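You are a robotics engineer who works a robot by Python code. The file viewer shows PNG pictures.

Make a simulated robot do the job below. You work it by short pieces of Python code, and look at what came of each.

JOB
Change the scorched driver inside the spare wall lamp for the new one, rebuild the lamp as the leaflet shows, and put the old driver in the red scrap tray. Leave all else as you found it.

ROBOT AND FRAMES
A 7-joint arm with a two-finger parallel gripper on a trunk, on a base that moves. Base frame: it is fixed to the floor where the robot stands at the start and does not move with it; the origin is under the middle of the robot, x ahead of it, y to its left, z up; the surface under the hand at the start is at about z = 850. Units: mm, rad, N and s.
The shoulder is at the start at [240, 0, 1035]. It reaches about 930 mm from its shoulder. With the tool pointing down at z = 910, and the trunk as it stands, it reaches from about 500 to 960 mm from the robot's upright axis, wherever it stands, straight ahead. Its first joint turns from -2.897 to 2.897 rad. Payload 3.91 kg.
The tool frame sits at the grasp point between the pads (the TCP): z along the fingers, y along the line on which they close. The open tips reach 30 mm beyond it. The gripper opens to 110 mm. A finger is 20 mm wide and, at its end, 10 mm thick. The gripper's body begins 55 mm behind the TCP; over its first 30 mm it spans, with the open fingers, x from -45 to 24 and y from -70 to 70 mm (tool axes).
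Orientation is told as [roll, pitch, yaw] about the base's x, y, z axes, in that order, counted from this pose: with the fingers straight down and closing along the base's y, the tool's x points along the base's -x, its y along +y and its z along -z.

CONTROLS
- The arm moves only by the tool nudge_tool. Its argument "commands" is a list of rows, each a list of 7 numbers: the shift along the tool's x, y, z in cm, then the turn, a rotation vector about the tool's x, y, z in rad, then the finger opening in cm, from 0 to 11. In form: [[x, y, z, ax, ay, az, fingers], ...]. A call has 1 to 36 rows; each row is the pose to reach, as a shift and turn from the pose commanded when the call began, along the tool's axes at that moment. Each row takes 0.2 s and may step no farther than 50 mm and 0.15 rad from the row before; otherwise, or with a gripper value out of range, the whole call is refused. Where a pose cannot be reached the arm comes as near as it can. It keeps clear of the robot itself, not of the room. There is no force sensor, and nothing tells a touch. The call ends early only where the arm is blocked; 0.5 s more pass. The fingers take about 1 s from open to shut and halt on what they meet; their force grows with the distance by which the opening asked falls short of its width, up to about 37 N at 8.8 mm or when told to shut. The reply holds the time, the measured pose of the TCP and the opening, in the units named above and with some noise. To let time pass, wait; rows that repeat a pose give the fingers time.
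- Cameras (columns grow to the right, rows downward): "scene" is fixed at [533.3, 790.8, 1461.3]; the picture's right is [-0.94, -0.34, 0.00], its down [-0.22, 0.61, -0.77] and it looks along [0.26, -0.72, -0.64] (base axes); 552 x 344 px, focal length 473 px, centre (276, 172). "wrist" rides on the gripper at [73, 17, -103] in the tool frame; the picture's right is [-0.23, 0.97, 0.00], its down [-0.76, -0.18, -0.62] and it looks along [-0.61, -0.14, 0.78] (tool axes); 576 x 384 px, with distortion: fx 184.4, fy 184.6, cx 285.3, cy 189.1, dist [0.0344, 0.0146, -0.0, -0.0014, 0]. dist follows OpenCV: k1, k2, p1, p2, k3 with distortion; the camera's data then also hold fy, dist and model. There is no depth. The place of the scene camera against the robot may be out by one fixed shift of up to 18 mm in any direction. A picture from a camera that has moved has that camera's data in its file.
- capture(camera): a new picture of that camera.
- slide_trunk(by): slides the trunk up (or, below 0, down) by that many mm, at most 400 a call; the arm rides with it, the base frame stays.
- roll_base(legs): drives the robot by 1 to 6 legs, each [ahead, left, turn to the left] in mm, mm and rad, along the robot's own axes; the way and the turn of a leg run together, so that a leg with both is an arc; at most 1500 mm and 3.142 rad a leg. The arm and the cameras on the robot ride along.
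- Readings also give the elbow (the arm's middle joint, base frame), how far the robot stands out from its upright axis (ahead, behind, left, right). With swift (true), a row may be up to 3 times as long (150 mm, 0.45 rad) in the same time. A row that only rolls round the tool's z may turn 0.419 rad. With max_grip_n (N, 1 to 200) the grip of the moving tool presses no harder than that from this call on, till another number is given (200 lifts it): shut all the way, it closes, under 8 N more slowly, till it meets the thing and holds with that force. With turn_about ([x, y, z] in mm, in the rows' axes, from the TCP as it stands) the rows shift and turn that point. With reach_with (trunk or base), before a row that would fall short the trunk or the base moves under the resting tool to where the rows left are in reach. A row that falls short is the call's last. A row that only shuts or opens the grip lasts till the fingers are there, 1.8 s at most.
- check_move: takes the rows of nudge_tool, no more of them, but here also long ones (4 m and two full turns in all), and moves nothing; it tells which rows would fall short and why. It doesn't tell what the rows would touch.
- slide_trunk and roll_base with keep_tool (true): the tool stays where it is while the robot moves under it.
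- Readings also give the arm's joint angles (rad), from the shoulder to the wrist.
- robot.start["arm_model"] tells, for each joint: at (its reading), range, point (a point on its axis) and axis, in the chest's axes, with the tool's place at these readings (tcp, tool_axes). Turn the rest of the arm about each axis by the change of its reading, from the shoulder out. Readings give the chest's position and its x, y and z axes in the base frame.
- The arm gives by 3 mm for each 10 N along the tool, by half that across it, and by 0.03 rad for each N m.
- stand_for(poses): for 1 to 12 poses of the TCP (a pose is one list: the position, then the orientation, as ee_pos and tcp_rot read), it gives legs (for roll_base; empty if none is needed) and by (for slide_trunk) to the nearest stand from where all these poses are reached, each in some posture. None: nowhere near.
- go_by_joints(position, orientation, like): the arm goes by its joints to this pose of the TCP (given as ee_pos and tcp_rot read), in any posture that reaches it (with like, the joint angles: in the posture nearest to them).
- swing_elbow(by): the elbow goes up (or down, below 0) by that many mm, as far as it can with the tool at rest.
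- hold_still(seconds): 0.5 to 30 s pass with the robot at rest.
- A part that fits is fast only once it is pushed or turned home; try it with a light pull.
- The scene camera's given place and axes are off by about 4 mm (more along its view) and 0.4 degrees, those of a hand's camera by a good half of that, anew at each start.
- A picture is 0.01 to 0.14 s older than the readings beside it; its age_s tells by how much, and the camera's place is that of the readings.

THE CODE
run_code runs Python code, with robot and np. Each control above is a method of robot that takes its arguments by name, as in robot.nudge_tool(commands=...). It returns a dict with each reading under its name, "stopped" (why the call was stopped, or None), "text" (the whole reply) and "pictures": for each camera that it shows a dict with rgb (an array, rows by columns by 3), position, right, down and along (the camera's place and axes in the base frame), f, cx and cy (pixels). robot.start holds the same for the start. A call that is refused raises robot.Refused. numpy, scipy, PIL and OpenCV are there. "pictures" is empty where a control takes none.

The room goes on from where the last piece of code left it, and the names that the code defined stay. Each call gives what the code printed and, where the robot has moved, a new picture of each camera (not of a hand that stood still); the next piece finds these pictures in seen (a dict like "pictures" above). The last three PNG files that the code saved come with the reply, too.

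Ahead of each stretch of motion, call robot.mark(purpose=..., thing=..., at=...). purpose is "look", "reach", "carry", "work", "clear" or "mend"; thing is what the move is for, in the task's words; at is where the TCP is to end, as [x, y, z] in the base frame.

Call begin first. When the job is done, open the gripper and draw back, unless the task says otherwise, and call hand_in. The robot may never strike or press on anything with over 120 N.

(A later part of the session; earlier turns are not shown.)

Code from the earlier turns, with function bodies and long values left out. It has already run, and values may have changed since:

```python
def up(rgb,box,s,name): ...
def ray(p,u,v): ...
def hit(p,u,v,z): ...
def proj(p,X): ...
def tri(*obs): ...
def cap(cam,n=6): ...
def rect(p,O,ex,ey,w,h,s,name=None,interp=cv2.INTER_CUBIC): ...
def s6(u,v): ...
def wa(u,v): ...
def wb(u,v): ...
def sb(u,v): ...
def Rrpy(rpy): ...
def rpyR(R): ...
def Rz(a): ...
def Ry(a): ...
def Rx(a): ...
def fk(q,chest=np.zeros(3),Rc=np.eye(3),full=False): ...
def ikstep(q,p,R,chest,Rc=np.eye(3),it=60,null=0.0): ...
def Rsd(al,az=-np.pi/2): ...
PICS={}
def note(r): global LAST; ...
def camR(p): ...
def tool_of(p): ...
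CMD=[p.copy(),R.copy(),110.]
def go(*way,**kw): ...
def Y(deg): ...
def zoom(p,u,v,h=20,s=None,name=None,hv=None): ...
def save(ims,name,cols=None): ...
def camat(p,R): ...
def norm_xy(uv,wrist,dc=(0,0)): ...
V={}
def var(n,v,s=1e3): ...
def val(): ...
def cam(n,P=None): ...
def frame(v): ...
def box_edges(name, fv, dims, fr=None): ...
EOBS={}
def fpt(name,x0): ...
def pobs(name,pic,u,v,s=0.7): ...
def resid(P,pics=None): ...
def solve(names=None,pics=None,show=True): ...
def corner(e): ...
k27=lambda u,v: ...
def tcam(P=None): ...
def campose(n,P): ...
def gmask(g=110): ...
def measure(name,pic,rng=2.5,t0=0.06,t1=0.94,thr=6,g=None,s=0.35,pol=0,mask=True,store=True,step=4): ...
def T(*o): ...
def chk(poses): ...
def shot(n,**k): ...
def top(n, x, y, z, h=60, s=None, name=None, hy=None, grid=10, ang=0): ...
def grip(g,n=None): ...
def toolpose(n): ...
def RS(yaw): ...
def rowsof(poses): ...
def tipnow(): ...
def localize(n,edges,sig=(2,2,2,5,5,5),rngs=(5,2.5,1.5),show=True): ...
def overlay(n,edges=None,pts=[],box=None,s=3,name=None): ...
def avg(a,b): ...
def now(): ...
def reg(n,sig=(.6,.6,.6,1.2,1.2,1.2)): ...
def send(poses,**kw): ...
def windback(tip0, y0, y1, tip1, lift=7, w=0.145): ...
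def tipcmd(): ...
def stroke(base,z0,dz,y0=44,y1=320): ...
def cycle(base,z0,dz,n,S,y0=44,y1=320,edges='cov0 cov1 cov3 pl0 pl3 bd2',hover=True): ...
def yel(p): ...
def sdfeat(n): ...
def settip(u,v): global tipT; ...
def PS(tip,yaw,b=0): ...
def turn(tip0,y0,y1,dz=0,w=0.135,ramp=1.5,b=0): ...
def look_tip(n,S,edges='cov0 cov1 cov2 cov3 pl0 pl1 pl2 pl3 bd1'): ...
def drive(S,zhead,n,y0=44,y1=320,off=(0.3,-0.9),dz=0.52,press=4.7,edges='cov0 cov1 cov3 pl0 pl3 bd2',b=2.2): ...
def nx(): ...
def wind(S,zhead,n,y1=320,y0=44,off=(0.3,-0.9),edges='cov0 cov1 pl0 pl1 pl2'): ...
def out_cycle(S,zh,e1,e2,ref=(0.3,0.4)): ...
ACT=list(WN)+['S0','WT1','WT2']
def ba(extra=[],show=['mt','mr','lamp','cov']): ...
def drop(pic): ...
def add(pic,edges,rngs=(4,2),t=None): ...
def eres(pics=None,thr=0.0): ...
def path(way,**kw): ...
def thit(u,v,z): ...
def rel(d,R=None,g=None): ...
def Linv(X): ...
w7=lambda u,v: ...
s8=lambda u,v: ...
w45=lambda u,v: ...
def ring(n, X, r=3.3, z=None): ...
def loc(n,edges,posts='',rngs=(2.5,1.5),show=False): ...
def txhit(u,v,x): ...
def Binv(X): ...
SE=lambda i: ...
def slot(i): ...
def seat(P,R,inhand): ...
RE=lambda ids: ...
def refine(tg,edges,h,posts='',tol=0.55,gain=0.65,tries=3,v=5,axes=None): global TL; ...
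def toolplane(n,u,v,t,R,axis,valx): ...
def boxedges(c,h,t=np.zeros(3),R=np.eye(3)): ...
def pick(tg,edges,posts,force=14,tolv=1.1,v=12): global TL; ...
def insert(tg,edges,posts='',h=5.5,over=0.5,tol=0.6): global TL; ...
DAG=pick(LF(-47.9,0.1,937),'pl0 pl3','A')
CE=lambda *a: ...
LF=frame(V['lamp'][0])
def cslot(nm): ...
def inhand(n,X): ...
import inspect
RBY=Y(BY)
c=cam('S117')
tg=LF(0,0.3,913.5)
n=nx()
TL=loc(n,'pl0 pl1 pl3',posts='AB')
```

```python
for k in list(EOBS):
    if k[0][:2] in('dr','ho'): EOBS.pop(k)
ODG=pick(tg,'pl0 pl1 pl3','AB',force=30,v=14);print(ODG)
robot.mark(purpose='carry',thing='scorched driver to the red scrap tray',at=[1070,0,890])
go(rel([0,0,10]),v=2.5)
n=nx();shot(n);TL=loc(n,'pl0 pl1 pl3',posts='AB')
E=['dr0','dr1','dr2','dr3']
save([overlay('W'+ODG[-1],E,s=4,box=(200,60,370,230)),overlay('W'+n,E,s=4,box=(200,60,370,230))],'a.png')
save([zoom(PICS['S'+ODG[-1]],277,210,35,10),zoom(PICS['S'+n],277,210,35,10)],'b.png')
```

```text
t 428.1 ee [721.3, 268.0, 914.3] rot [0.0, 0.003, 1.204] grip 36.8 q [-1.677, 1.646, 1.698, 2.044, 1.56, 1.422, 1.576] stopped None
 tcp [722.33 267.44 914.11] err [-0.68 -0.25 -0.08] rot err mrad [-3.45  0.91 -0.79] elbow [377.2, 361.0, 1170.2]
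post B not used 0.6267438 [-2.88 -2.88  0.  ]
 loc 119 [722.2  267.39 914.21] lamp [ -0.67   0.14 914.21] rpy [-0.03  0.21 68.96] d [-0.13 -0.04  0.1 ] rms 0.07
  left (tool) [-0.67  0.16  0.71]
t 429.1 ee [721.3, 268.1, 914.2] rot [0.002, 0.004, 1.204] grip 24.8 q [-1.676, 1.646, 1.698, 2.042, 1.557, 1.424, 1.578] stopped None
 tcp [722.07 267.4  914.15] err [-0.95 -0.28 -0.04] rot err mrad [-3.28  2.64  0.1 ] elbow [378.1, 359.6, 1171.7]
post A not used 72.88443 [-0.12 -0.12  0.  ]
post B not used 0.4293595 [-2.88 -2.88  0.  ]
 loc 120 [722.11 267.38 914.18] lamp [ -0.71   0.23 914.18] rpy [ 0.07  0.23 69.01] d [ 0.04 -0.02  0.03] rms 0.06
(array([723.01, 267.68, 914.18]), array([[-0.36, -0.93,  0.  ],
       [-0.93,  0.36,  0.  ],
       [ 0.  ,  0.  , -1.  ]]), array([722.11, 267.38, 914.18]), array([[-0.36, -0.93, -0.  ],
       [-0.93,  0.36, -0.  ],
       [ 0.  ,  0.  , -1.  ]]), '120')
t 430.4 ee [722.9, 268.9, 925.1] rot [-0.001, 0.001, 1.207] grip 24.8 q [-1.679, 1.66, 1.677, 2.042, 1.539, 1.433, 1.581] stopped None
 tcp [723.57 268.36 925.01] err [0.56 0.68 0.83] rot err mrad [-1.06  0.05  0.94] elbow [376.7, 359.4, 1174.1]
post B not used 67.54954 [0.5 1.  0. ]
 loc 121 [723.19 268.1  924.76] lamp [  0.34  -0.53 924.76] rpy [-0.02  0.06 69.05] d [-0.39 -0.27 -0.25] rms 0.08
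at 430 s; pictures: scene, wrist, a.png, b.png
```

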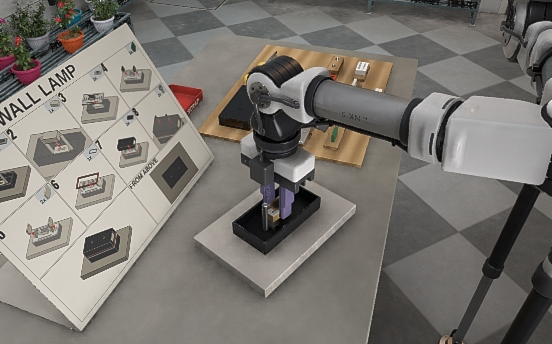

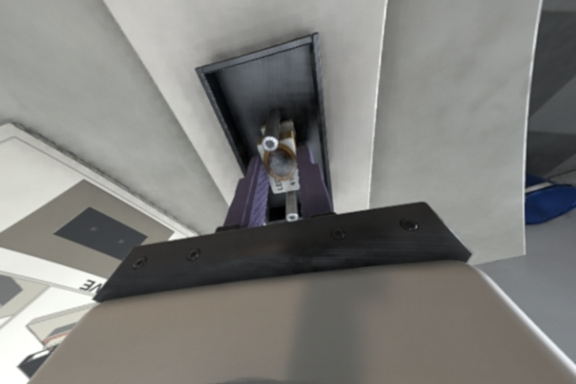

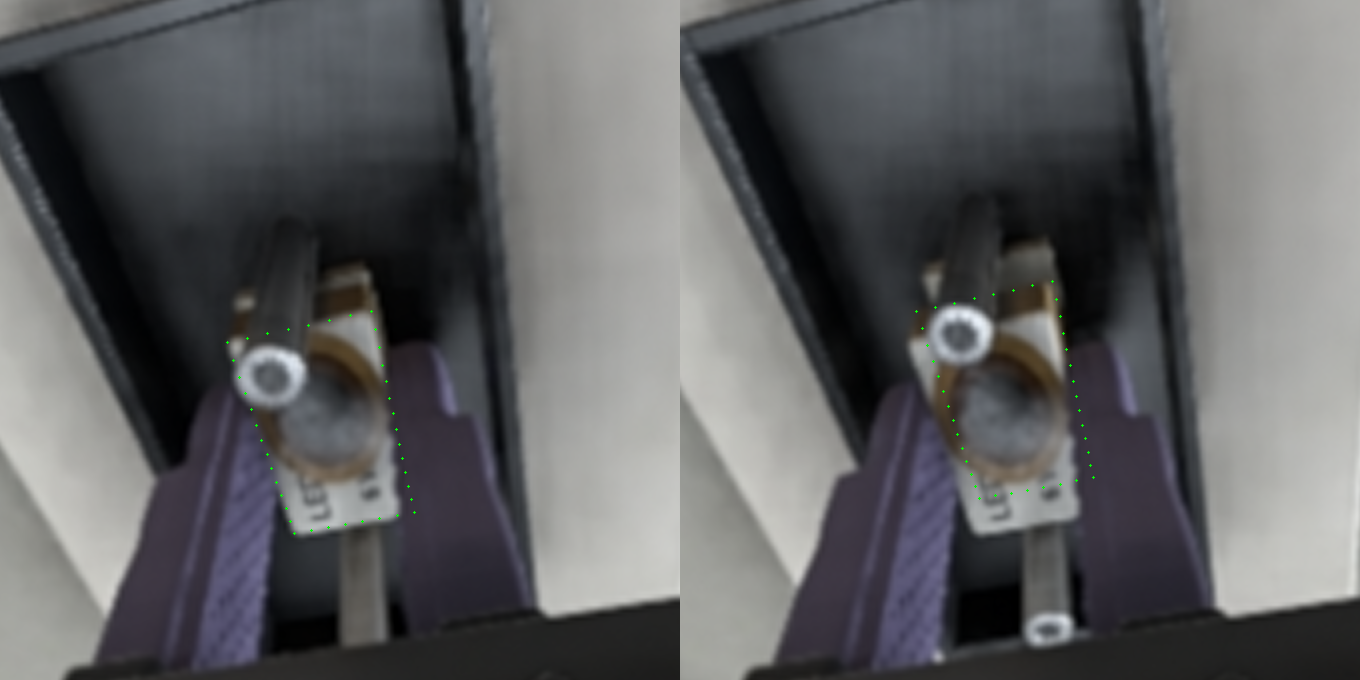

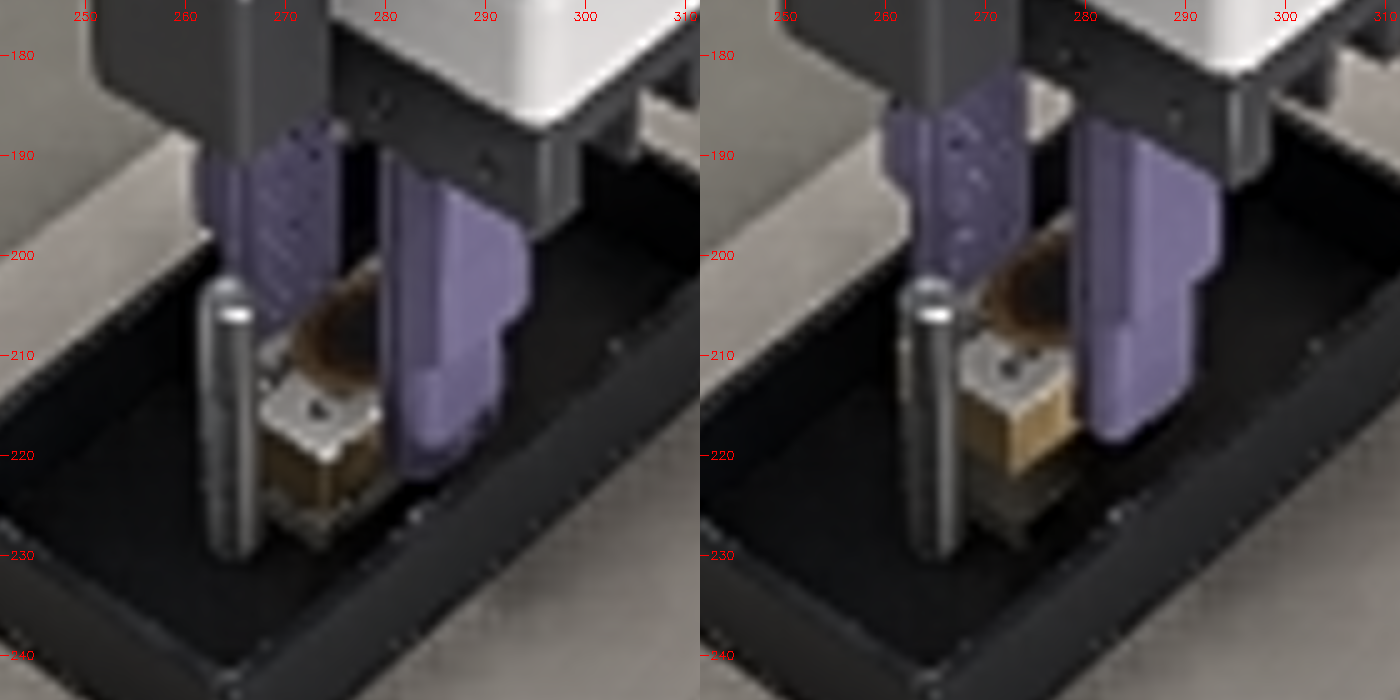

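```python
go(rel([-0.5,0,58]),v=12)
n=nx();shot(n);TL=loc(n,'pl0 pl1 pl3')
save([overlay('W'+n,E,s=4,box=(200,60,370,230)),zoom(PICS['S'+n],277,200,35,10)],'a.png')
save([overlay('W14',None,s=1.5),overlay('W65',None,s=1.5),overlay('W66',None,s=1.5),overlay('W116',None,s=1.5,box=(0,60,576,320))],'b.png',2)
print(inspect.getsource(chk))
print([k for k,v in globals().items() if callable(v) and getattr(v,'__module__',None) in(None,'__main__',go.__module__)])
```

```text
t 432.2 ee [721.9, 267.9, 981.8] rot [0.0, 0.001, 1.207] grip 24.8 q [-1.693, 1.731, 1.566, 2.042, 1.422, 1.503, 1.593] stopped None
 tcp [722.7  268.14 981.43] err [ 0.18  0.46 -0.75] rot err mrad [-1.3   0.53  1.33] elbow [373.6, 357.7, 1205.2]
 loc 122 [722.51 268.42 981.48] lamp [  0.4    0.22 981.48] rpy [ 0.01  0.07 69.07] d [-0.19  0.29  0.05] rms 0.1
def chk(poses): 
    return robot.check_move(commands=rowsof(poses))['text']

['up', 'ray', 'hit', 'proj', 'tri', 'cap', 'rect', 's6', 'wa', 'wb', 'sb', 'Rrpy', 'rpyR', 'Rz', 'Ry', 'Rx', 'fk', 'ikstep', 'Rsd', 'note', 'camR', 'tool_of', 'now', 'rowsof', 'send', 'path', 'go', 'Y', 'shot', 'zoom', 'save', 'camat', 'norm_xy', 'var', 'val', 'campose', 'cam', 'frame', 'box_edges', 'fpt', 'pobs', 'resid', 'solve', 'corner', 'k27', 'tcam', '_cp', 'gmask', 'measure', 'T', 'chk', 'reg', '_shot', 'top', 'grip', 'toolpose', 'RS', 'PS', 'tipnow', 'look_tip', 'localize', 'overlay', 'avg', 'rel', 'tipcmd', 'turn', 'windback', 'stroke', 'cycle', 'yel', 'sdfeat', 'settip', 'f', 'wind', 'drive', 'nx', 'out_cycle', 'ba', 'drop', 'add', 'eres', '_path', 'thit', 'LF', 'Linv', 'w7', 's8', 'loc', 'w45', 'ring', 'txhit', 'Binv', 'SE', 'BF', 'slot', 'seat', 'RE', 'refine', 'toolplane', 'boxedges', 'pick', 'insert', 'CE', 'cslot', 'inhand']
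at 432 s; pictures: scene, wrist, a.png, b.png
```

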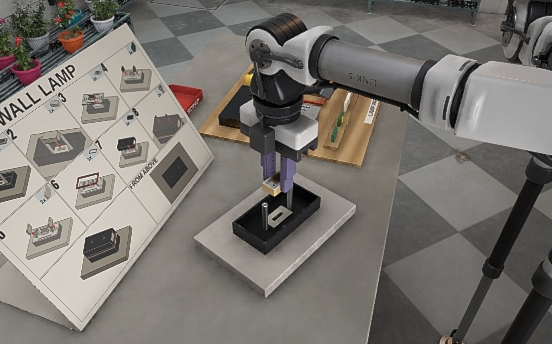

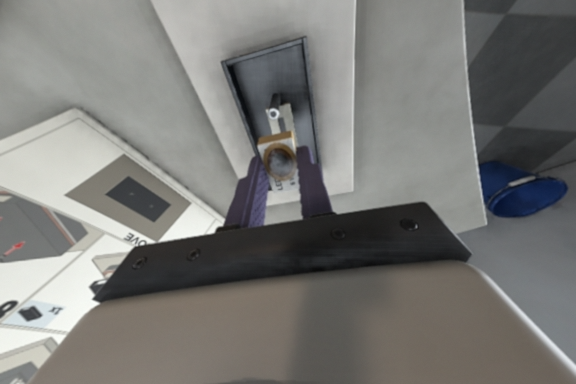

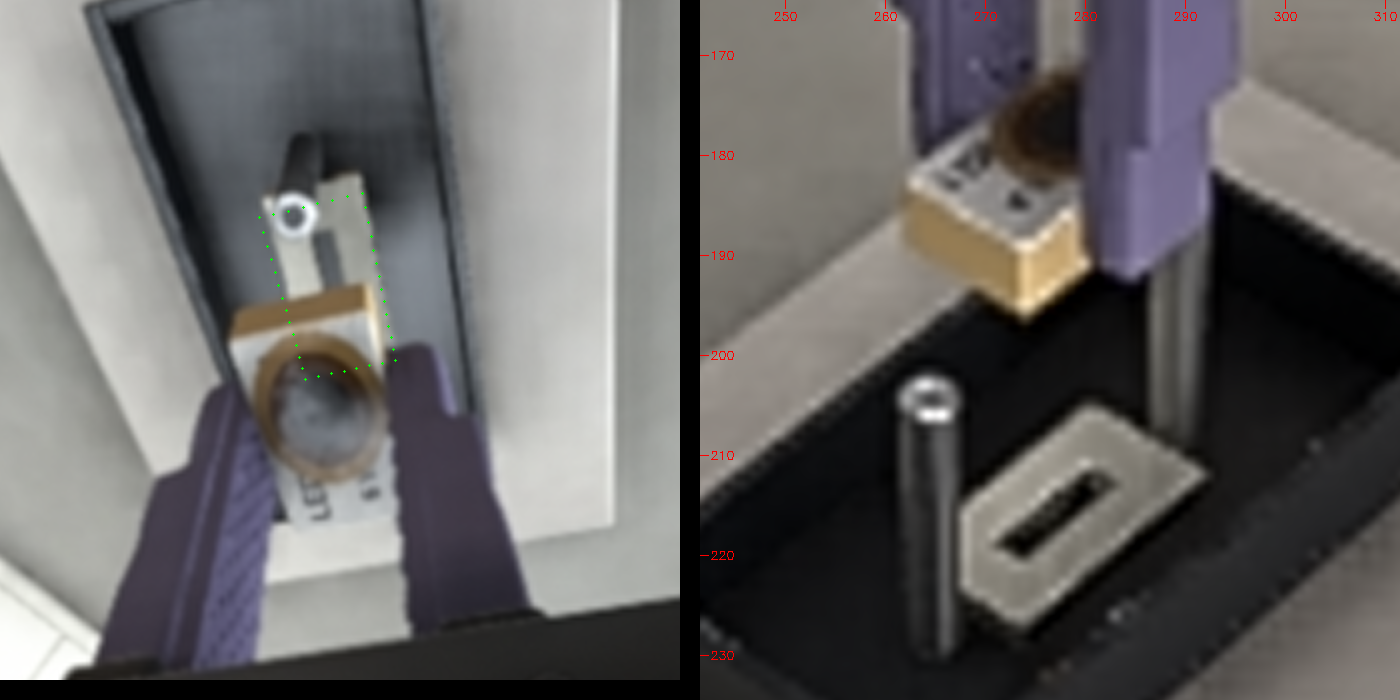

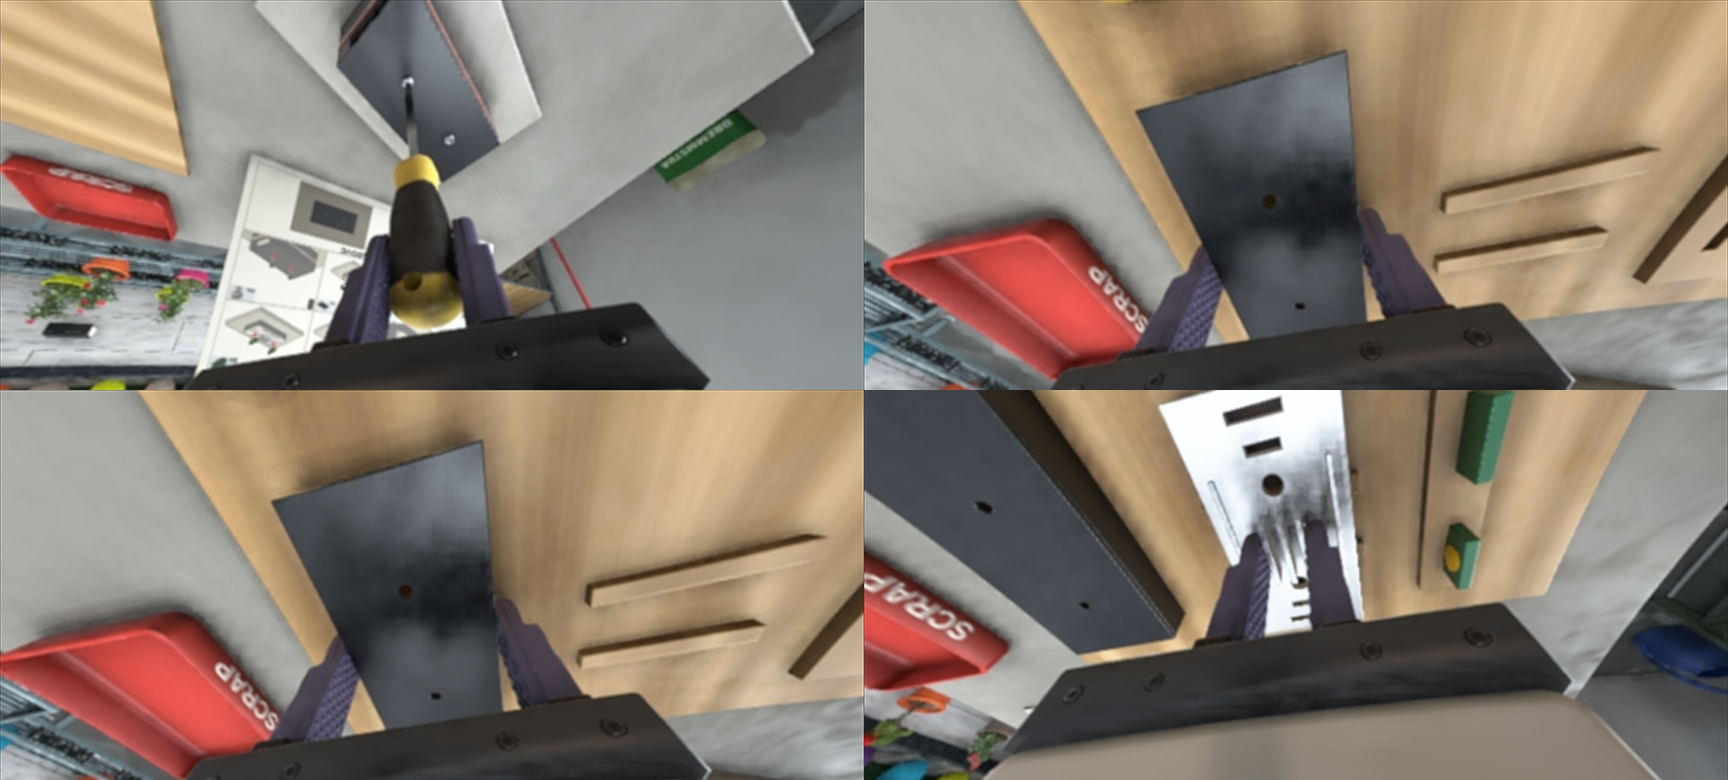

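```python
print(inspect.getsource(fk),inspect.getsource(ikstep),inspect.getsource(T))
save([top('W65',1080,0,875,h=90,hy=110,s=3.5),top('W14',1080,0,875,h=90,hy=110,s=3.5),top('W116',1080,0,875,h=90,hy=110,s=3.5),top('S122',1080,0,875,h=90,hy=110,s=3.5)],'a.png',2)
save([top('W65',1080,0,853,h=90,hy=110,s=3.5),top('W14',1080,0,853,h=90,hy=110,s=3.5),top('W116',1080,0,853,h=90,hy=110,s=3.5),top('S122',1080,0,853,h=90,hy=110,s=3.5)],'b.png',2)
```

```text
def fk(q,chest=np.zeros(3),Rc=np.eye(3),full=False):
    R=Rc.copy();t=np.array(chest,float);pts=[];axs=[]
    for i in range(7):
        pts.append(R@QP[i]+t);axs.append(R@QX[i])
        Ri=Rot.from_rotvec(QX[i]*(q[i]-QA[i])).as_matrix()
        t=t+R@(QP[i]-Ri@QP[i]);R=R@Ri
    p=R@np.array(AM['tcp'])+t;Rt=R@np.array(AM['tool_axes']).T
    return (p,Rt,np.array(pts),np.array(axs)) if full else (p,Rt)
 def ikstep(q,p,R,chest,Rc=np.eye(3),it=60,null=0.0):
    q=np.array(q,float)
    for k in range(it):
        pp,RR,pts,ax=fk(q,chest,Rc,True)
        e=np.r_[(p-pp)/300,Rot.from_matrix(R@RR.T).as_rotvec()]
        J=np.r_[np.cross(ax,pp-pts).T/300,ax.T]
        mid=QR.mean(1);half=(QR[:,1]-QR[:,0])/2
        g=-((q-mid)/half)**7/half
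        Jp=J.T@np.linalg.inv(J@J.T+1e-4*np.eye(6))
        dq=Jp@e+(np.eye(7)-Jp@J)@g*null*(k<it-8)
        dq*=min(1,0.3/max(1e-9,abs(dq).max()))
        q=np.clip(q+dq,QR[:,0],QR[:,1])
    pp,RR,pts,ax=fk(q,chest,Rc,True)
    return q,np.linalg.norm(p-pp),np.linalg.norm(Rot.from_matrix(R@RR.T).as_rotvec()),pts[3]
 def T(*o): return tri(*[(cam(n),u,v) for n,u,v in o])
at 432 s; pictures: a.png, b.png
```

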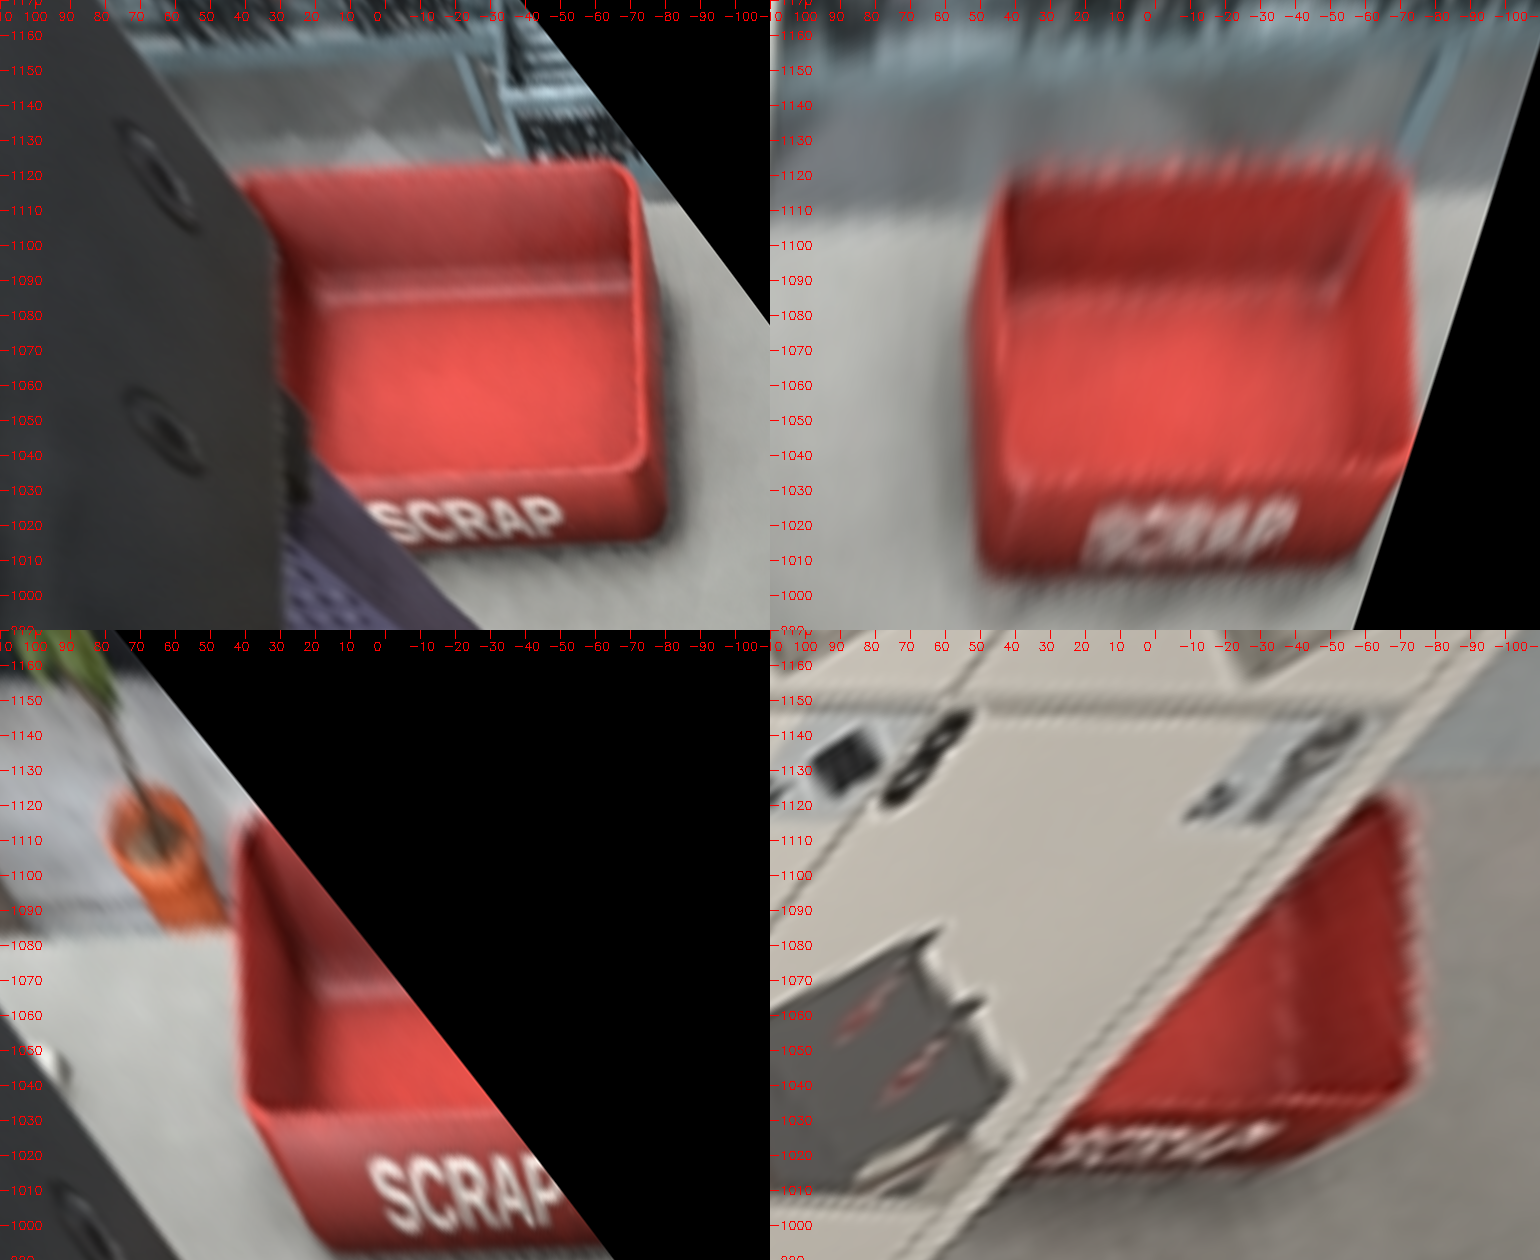

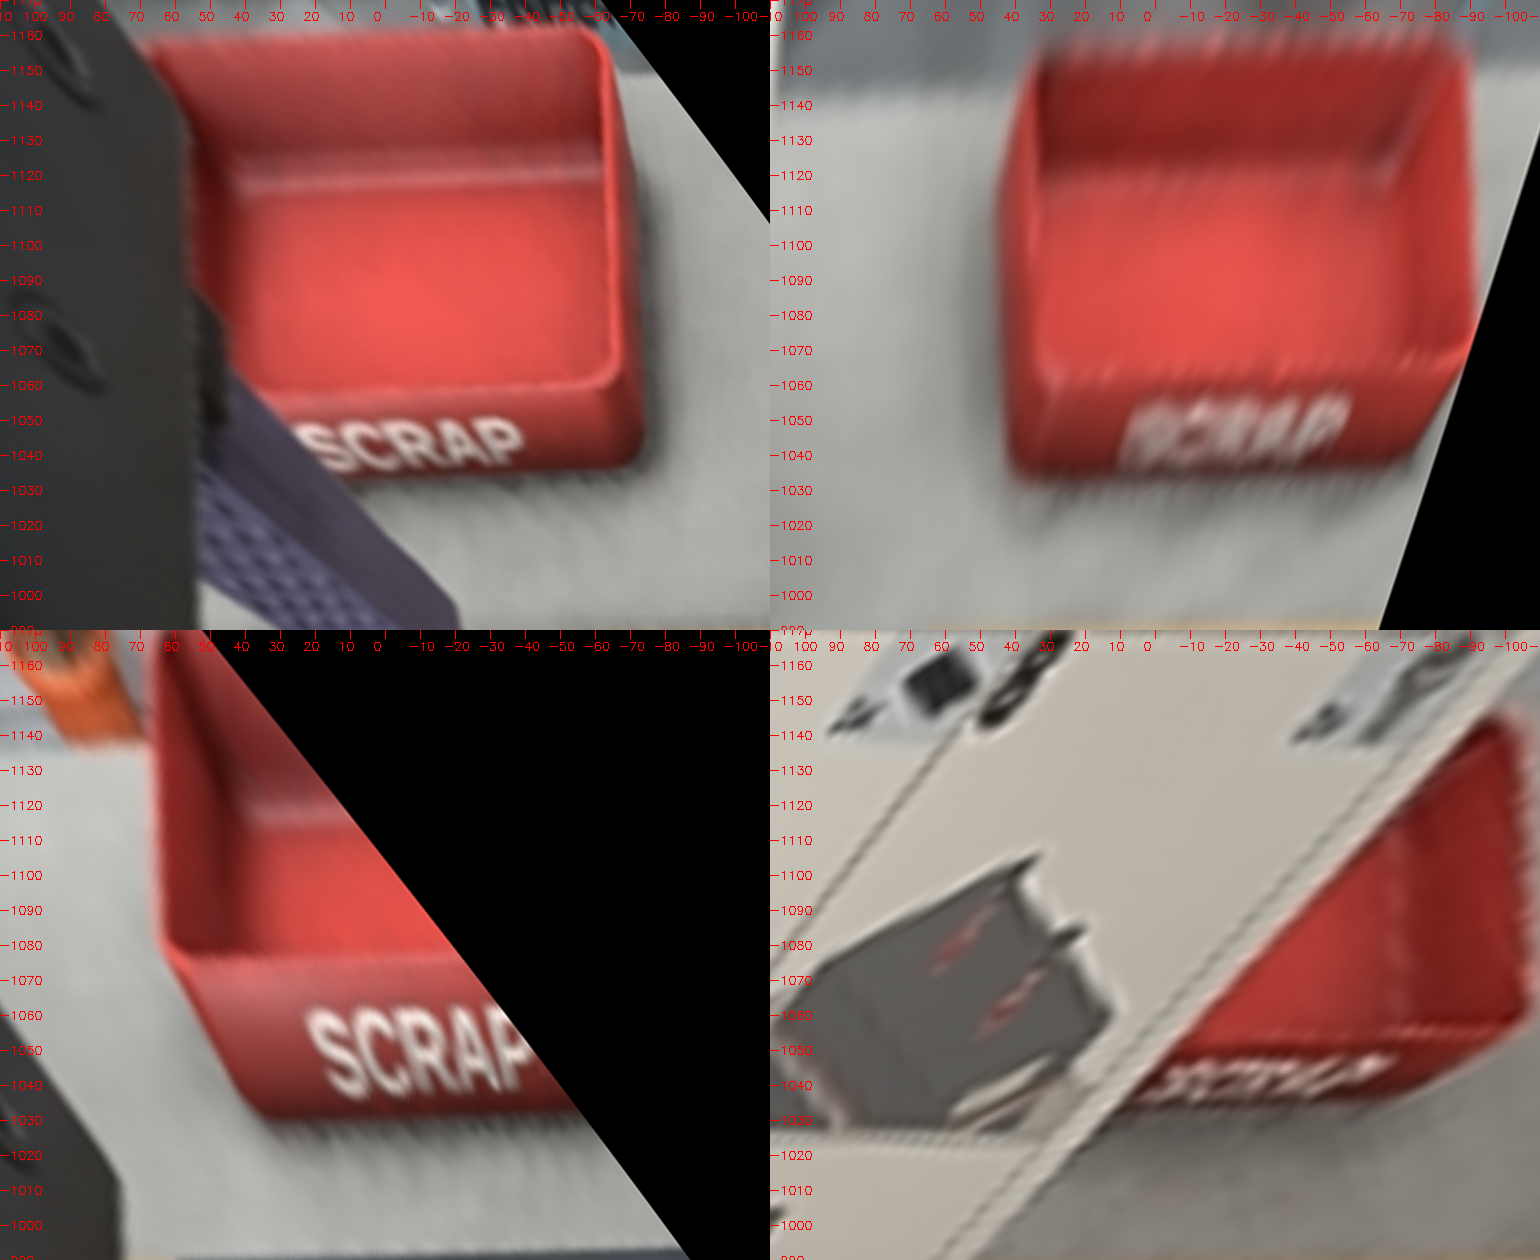

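```python
r=robot.capture(camera='scene')
print(r.keys())
LASTR=[v for k,v in globals().items() if k=='LAST']
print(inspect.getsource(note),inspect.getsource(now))
```

```text
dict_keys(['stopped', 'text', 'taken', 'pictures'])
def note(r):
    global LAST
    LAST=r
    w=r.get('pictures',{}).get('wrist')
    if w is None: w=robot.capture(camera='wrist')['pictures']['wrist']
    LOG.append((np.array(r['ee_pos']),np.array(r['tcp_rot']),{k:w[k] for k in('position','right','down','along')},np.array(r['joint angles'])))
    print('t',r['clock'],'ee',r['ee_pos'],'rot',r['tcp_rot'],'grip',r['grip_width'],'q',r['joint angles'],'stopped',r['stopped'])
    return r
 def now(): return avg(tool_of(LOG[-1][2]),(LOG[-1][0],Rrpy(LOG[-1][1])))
at 432 s; pictures: none, as the robot has not moved
```

```python
print(LAST['chest position'],LAST['chest axes'])
ch=np.array(LAST['chest position'],float);Rc=np.array(LAST['chest axes'],float).T
q=np.array(LAST['joint angles']);print(fk(q,ch,Rc)[0])
TRAY=np.array([1072,-25,893.])
way=[rel([0,0,8]),(np.array([900,20,1000.]),Y(80),0),(TRAY+[-5,0,75],Y(91.5),0),(TRAY,Y(91.5),0)]
P=path(way,blend=[8,80,30])
def segd(a,b,c,d):
    s=np.linspace(0,1,30);A=a+np.outer(s,b-a);B=c+np.outer(s,d-c);return np.linalg.norm(A[:,None]-B[None],axis=2).min()
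L0,L1=np.array([910,129,850.]),np.array([1057,129,1113.])
for p,R,g in P:
    q,e,er,el=ikstep(q,p,R,ch,Rc)
    pp,RR,pts,ax=fk(q,ch,Rc,True)
    print(p.round(0),round(e,1),q.round(2),'el',el.round(0),'wr',pts[5].round(0),'d fore',round(segd(el,pts[5],L0,L1)),'d hand',round(segd(pts[6],pp,L0,L1)))
print(chk(P))
def leaf(n): return overlay(n,[(L0,L1)],s=1.5)
save([leaf('S122'),leaf('W14')],'a.png')
```

```text
[279.5, -0.3, 1148.7] [[1.0, 0.0, 0.0], [0.0, 1.0, 0.0], [0.0, 0.0, 1.0]]
[721.03 267.49 981.86]
[729. 259. 991.] 0.0 [-1.67  1.74  1.55  2.04  1.41  1.51  1.56] el [ 380.  356. 1211.] wr [ 729.  259. 1196.] d fore 352 d hand 262
[750. 229. 992.] 0.0 [-1.58  1.75  1.55  2.03  1.4   1.51  1.46] el [ 411.  354. 1214.] wr [ 750.  229. 1197.] d fore 325 d hand 232
[774. 196. 993.] 0.0 [-1.48  1.76  1.56  2.02  1.39  1.5   1.35] el [ 447.  349. 1217.] wr [ 774.  196. 1198.] d fore 296 d hand 200
[798. 162. 994.] 0.0 [-1.37  1.77  1.56  1.99  1.39  1.5   1.25] el [ 483.  339. 1219.] wr [ 798.  162. 1199.] d fore 270 d hand 171
[822. 129. 996.] 0.0 [-1.27  1.77  1.57  1.94  1.38  1.5   1.16] el [ 519.  326. 1221.] wr [ 822.  129. 1201.] d fore 248 d hand 148
[846.  95. 997.] 0.0 [-1.16  1.78  1.58  1.89  1.38  1.5   1.08] el [ 554.  308. 1222.] wr [ 846.   96. 1202.] d fore 230 d hand 132
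[871.  63. 998.] 0.0 [-1.04  1.78  1.6   1.82  1.37  1.5   1.01] el [ 587.  287. 1222.] wr [ 871.   63. 1203.] d fore 216 d hand 125
[901.  35. 996.] 0.0 [-0.93  1.77  1.61  1.71  1.38  1.5   0.97] el [ 619.  261. 1220.] wr [ 901.   35. 1201.] d fore 202 d hand 122
[936.  14. 992.] 0.0 [-0.81  1.76  1.64  1.57  1.38  1.5   0.96] el [ 648.  233. 1214.] wr [ 936.   14. 1197.] d fore 187 d hand 124
[974.  -0. 986.] 0.0 [-0.7   1.74  1.66  1.4   1.39  1.51  0.97] el [ 674.  201. 1206.] wr [ 974.    0. 1191.] d fore 172 d hand 129
[1013.  -11.  978.] 0.0 [-0.58  1.71  1.68  1.2   1.4   1.52  1.  ] el [ 698.  165. 1196.] wr [1013.  -11. 1183.] d fore 160 d hand 140
[1052.  -21.  969.] 0.0 [-0.44  1.68  1.7   0.95  1.41  1.53  1.07] el [ 719.  120. 1183.] wr [1052.  -21. 1174.] d fore 153 d hand 150
[1069.  -25.  934.] 0.0 [-0.36  1.62  1.73  0.8   1.43  1.49  1.11] el [ 728.   94. 1161.] wr [1069.  -25. 1139.] d fore 144 d hand 157
[1071.  -25.  903.] 0.0 [-0.35  1.58  1.74  0.77  1.44  1.46  1.12] el [ 730.   89. 1145.] wr [1071.  -25. 1108.] d fore 140 d hand 162
[1072.  -25.  893.] 0.0 [-0.34  1.56  1.75  0.76  1.45  1.44  1.13] el [ 731.   87. 1140.] wr [1072.  -25. 1098.] d fore 139 d hand 163
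every row is in reach
at 432 s; pictures: scene, wrist, a.png
```

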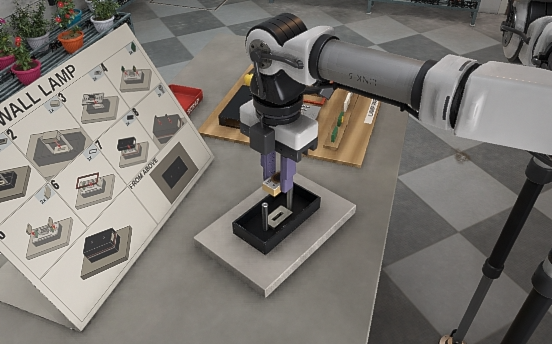

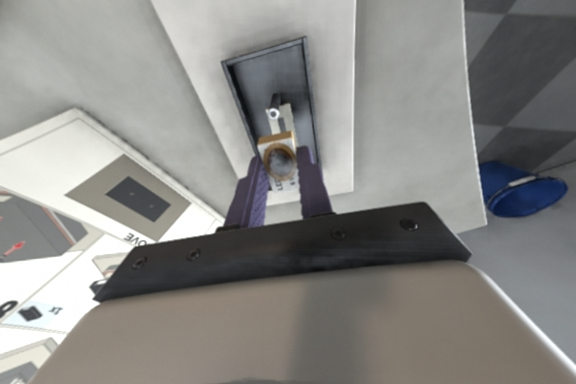

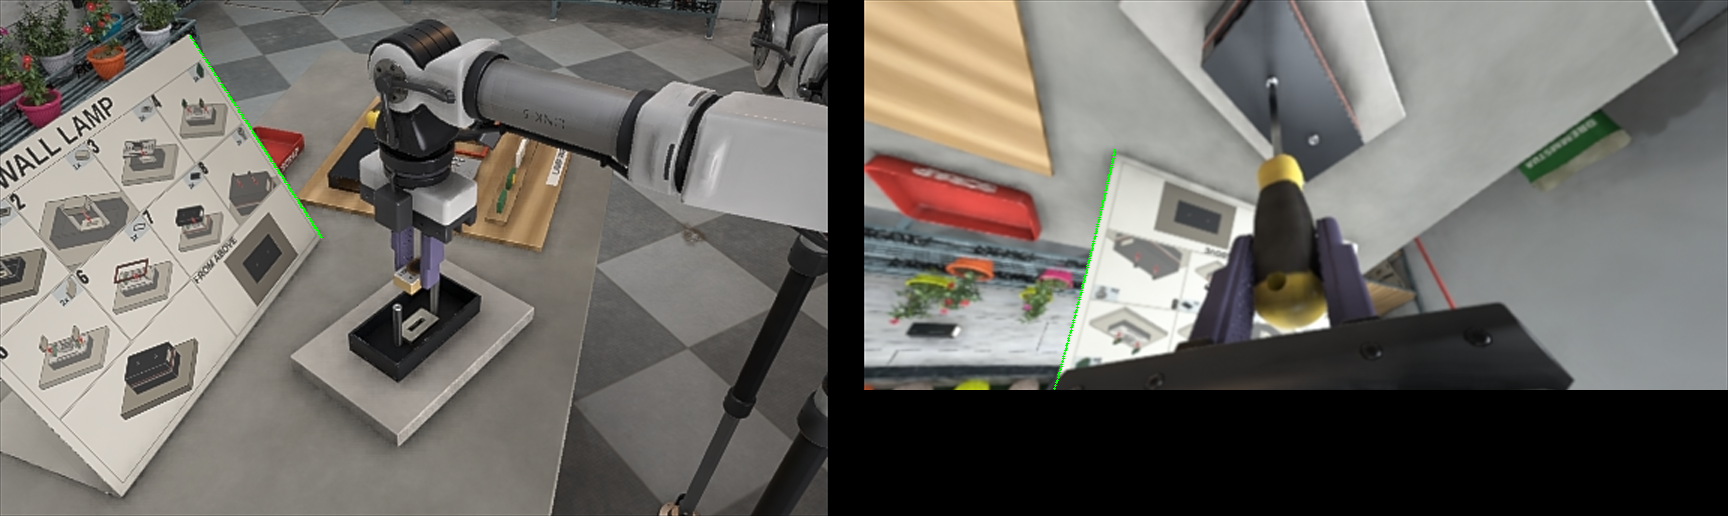

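```python
TRAY=np.array([1072,-22,893.5])
robot.mark(purpose='carry',thing='scorched driver to the red scrap tray',at=TRAY.tolist())
go(rel([0,0,8]),(np.array([870,-15,1000.]),Y(80),0),(TRAY+[-5,-3,70],Y(91.5),0),(TRAY+[0,0,9],Y(91.5),0),(TRAY,Y(91.5),0),blend=[8,80,30,2])
n=nx();shot(n)
save([overlay('W'+n,None,s=2),zoom(PICS['S'+n],190,90,45,6)],'a.png')
```

```text
t 435.8 ee [1071.9, -21.8, 894.2] rot [0.002, 0.004, 1.599] grip 24.8 q [-0.347, 1.559, 1.742, 0.763, 1.45, 1.445, 1.133] stopped None
 tcp [1072.6   -21.48  892.9 ] err [ 0.6   0.52 -0.6 ] rot err mrad [-4.55  1.77  1.86] elbow [732.0, 92.0, 1140.5]
at 436 s; pictures: scene, wrist
```

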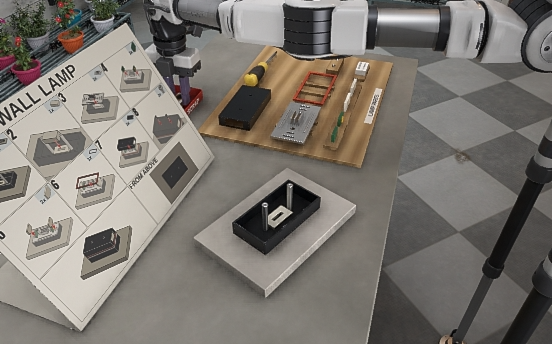

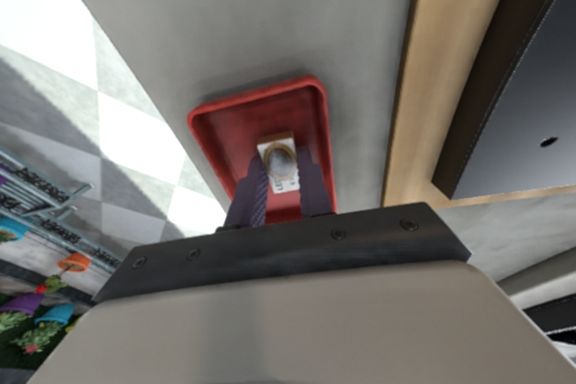

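```python
print(T(('W58',394,70.5),('W79',148,194.5)))
print([ (n,'d'+n in V, n in ACT) for n in ['W50','W51','W52','W57','W58','W59','W79','W80','W97']])
c=cam('W58')
for z in (878,880,882,884):
    print(z,[hit(c,u,v,z)[:2].round(1) for u,v in [(394,69.7),(351,81.5),(352.5,145.5),(386.5,138.5)]],[hit(cam('W79'),u,v,z)[:2].round(1) for u,v in [(131,172),(149.5,194.5),(189,187),(180,165)]])
save([top('W58',702,-315,881,h=40,hy=55,s=6),top('W79',702,-315,881,h=40,hy=55,s=6),top('W51',702,-315,881,h=40,hy=55,s=6),top('S123',702,-315,881,h=40,hy=55,s=6)],'a.png',2)
```

```text
(array([ 702.5 , -328.81,  892.91]), array([8.79, 8.79]))
[('W50', True, False), ('W51', True, True), ('W52', True, False), ('W57', True, False), ('W58', True, False), ('W59', True, False), ('W79', True, False), ('W80', True, False), ('W97', True, False)]
878 [array([ 688.4, -331.1]), array([ 714.6, -331.1]), array([ 713.3, -284.3]), array([ 687.2, -284.3])] [array([ 691.3, -334.9]), array([ 717.9, -336.4]), array([ 716.6, -294.4]), array([ 692.5, -289.3])]
880 [array([ 689.3, -331.5]), array([ 715.2, -331.5]), array([ 713.9, -285.4]), array([ 688.1, -285.4])] [array([ 690.3, -332.8]), array([ 716.6, -334.2]), array([ 715.3, -292.8]), array([ 691.5, -287.8])]
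882 [array([ 690.2, -331.9]), array([ 715.7, -332. ]), array([ 714.4, -286.5]), array([ 689. , -286.5])] [array([ 689.4, -330.6]), array([ 715.3, -332. ]), array([ 714. , -291.2]), array([ 690.6, -286.3])]
884 [array([ 691.1, -332.4]), array([ 716.2, -332.4]), array([ 715. , -287.6]), array([ 690. , -287.5])] [array([ 688.5, -328.5]), array([ 714. , -329.8]), array([ 712.7, -289.6]), array([ 689.6, -284.8])]
at 436 s; pictures: a.png
```

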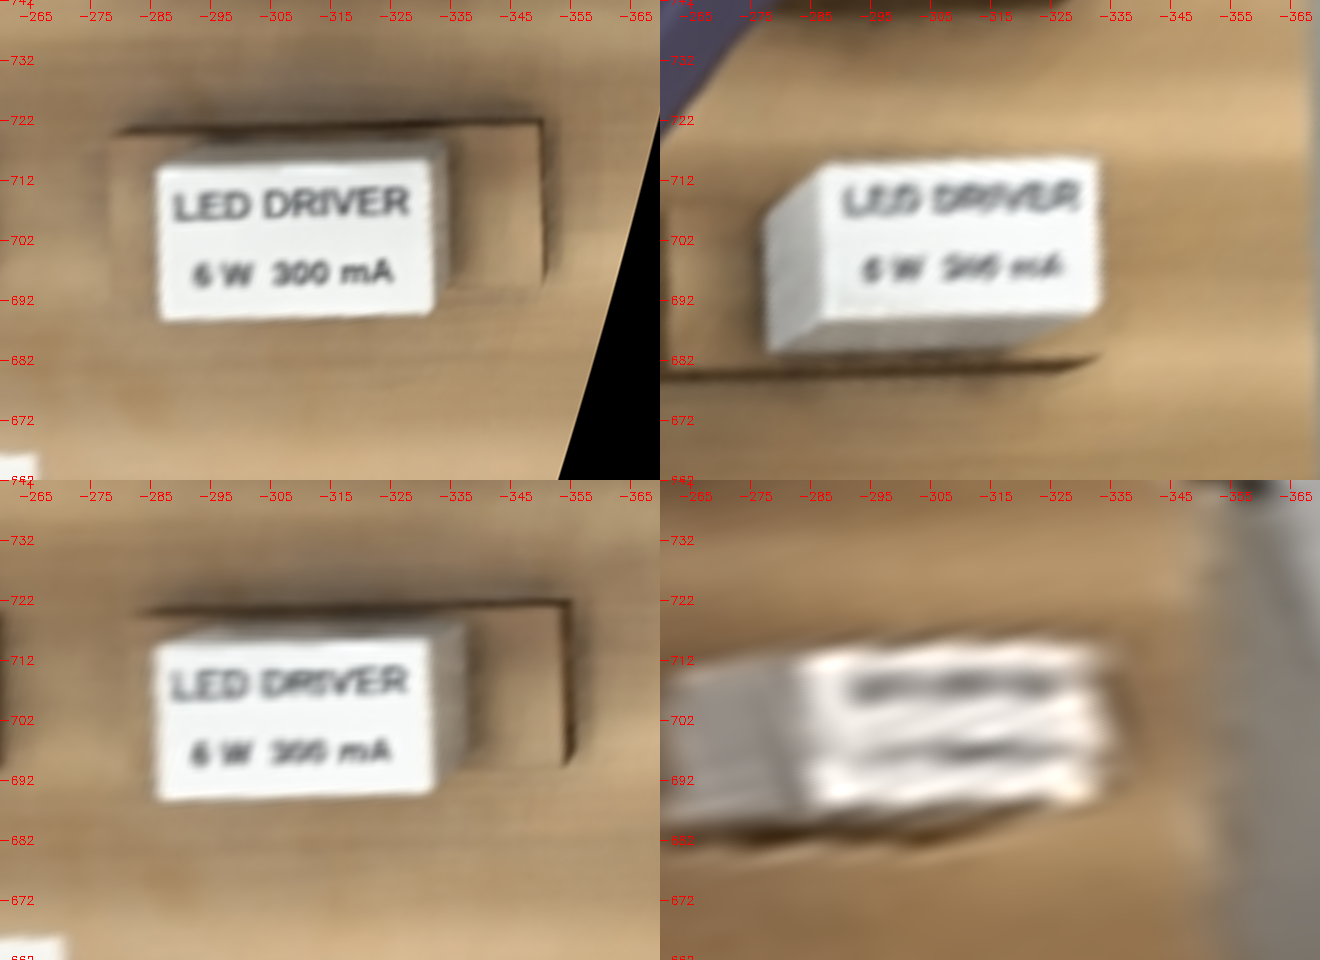

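```python
var('ndp',[702.2,-309.2,91.5]);var('nd',[22.7,12.7,881.6])
box_edges('nd','ndp',lambda P:(-P['nd'][0],P['nd'][0],-P['nd'][1],P['nd'][1],P['nd'][2]))
NE=['nd0','nd1','nd2','nd3']
robot.mark(purpose='clear',thing='scorched driver in the scrap tray',at=(CMD[0]+[0,0,60]).tolist())
grip(40)
go(rel([0,0,45]),v=20)
n=nx();shot(n);nT=n
tg=np.array([702.2,-309.2,901.8])
robot.mark(purpose='reach',thing='new driver',at=tg.tolist())
go(rel([-15,-10,40]),(tg+[30,20,85],RBY,38),(tg+[0,-0.5,26],RBY,38),blend=[25,35])
n=nx();shot(n);TL=loc(n,'bd3 bd2');print(tg-TL[0])
save([overlay('W'+nT,None,s=3,box=(170,40,400,230)),overlay('W'+n,NE,s=3,box=(170,40,400,230))],'a.png')
```

```text
t 436.6 ee [1071.8, -21.7, 894.2] rot [0.002, 0.004, 1.599] grip 39.8 q [-0.347, 1.559, 1.742, 0.763, 1.45, 1.445, 1.133] stopped None
 tcp [1072.55  -21.39  892.9 ] err [ 0.55  0.61 -0.6 ] rot err mrad [-4.62  1.79  1.84] elbow [732.0, 92.0, 1140.5]
t 437.9 ee [1071.8, -20.9, 939.6] rot [0.002, 0.004, 1.599] grip 39.8 q [-0.356, 1.621, 1.717, 0.778, 1.428, 1.504, 1.127] stopped None
 tcp [1072.39  -20.81  939.32] err [0.39 1.19 0.82] rot err mrad [-3.48  2.24  2.68] elbow [728.0, 92.3, 1163.1]
t 441.8 ee [702.5, -309.2, 927.9] rot [-0.004, 0.006, 1.601] grip 37.9 q [-0.223, 1.754, 1.737, 2.009, 1.477, 1.34, -0.22] stopped None
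 tcp [ 703.06 -309.52  927.88] err [0.86 0.18 0.08] rot err mrad [-5.53 -3.64  4.51] elbow [730.9, 44.6, 1208.0]
 loc 125 [ 702.9  -308.62  927.83] lamp [-545.42 -188.03  927.83] rpy [-0.19  0.31 91.73] d [-0.16  0.9  -0.05] rms 0.2
[ -0.7   -0.58 -26.03]
at 442 s; pictures: scene, wrist, a.png
```

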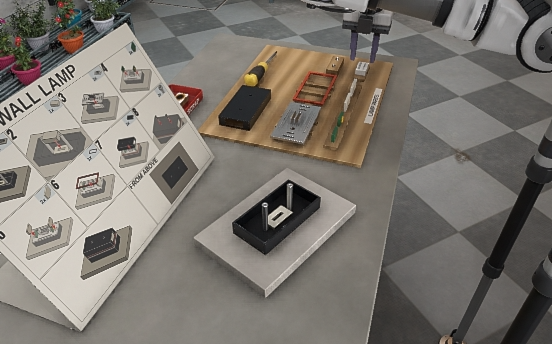

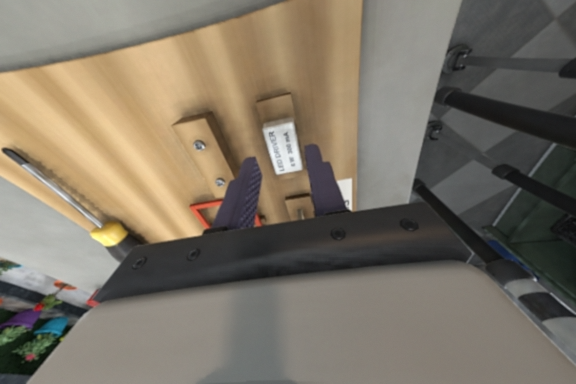

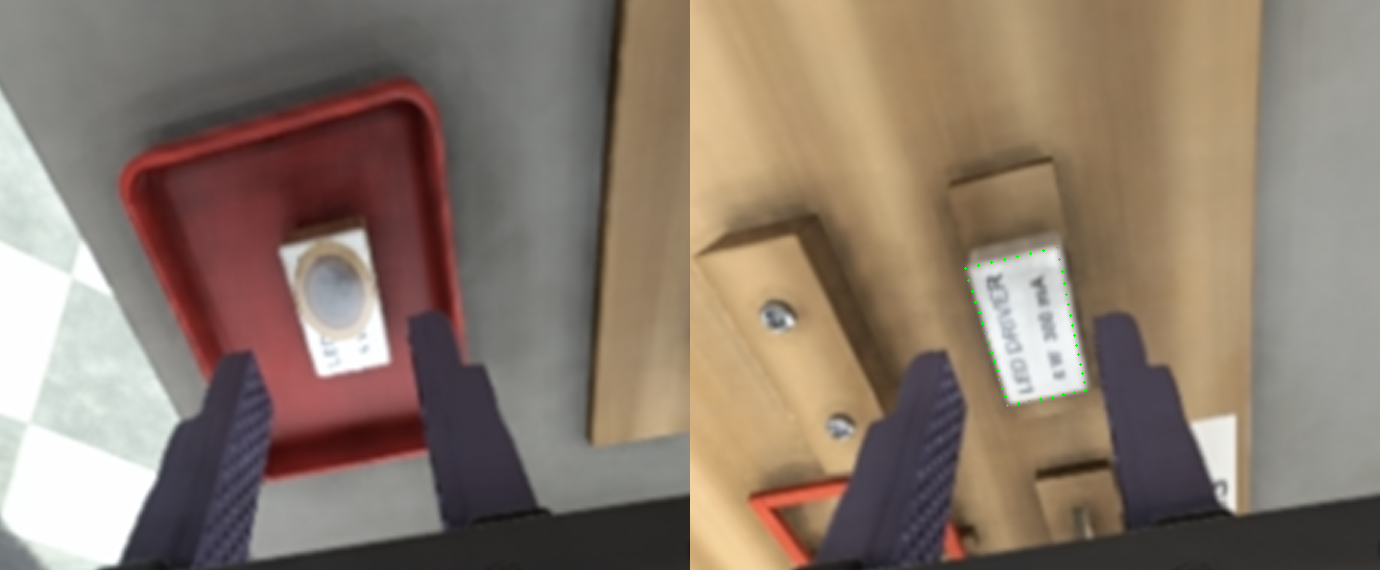

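```python
NDG=pick(tg,'bd3 bd2','',force=30);print(NDG)
robot.mark(purpose='carry',thing='new driver to its socket in the lamp',at=LF(0,0.2,914.2).tolist())
go(rel([0,0,20]),v=6)
n=nx();shot(n);TL=loc(n,'bd3 bd2')
save([overlay('W'+NDG[-1],NE,s=5,box=(235,105,335,215)),overlay('W'+n,None,s=5,box=(235,105,335,215)),overlay('W122',None,s=5,box=(235,105,335,215))],'a.png')
save([zoom(PICS['S'+n],360,62,25,14),zoom(PICS['S'+n],279,215,25,14)],'b.png')
```

```text
t 443.1 ee [701.4, -309.6, 902.1] rot [-0.004, 0.006, 1.601] grip 37.9 q [-0.208, 1.723, 1.785, 2.004, 1.525, 1.309, -0.234] stopped None
 tcp [ 701.7  -309.62  902.15] err [-0.08  0.43  0.39] rot err mrad [-5.14 -3.07  5.24] elbow [732.1, 40.4, 1198.4]
 loc 126 [ 701.71 -309.93  902.19] lamp [-547.08 -187.39  902.19] rpy [-0.17  0.31 91.75] d [ 0.01 -0.32  0.03] rms 0.17
  left (tool) [-0.72 -0.51  0.39]
t 444.3 ee [701.4, -309.7, 902.0] rot [-0.004, 0.006, 1.601] grip 24.8 q [-0.208, 1.723, 1.785, 2.004, 1.525, 1.309, -0.234] stopped None
 tcp [ 701.7  -309.67  902.05] err [-0.08  0.38  0.28] rot err mrad [-5.19 -3.01  5.17] elbow [732.1, 40.4, 1198.4]
 loc 127 [ 701.71 -310.02  902.09] lamp [-547.16 -187.42  902.09] rpy [-0.17  0.31 91.73] d [ 0.01 -0.35  0.04] rms 0.2
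(array([ 701.78, -310.05,  901.77]), array([[ 0.03, -1.  ,  0.  ],
       [-1.  , -0.03,  0.  ],
       [ 0.  ,  0.  , -1.  ]]), array([ 701.71, -310.02,  902.09]), array([[ 0.03, -1.  ,  0.  ],
       [-1.  , -0.03, -0.01],
       [ 0.01, -0.  , -1.  ]]), '127')
t 445.8 ee [702.2, -309.1, 922.5] rot [-0.004, 0.004, 1.601] grip 24.8 q [-0.218, 1.749, 1.747, 2.009, 1.485, 1.333, -0.225] stopped None
 tcp [ 703.19 -308.57  922.52] err [1.41 1.48 0.76] rot err mrad [-4.48 -2.67  4.14] elbow [735.6, 42.7, 1208.3]
 loc 128 [ 702.53 -309.33  922.8 ] lamp [-546.22 -187.93  922.8 ] rpy [-0.13  0.28 91.68] d [-0.66 -0.76  0.28] rms 0.2
at 446 s; pictures: scene, wrist, a.png, b.png
```

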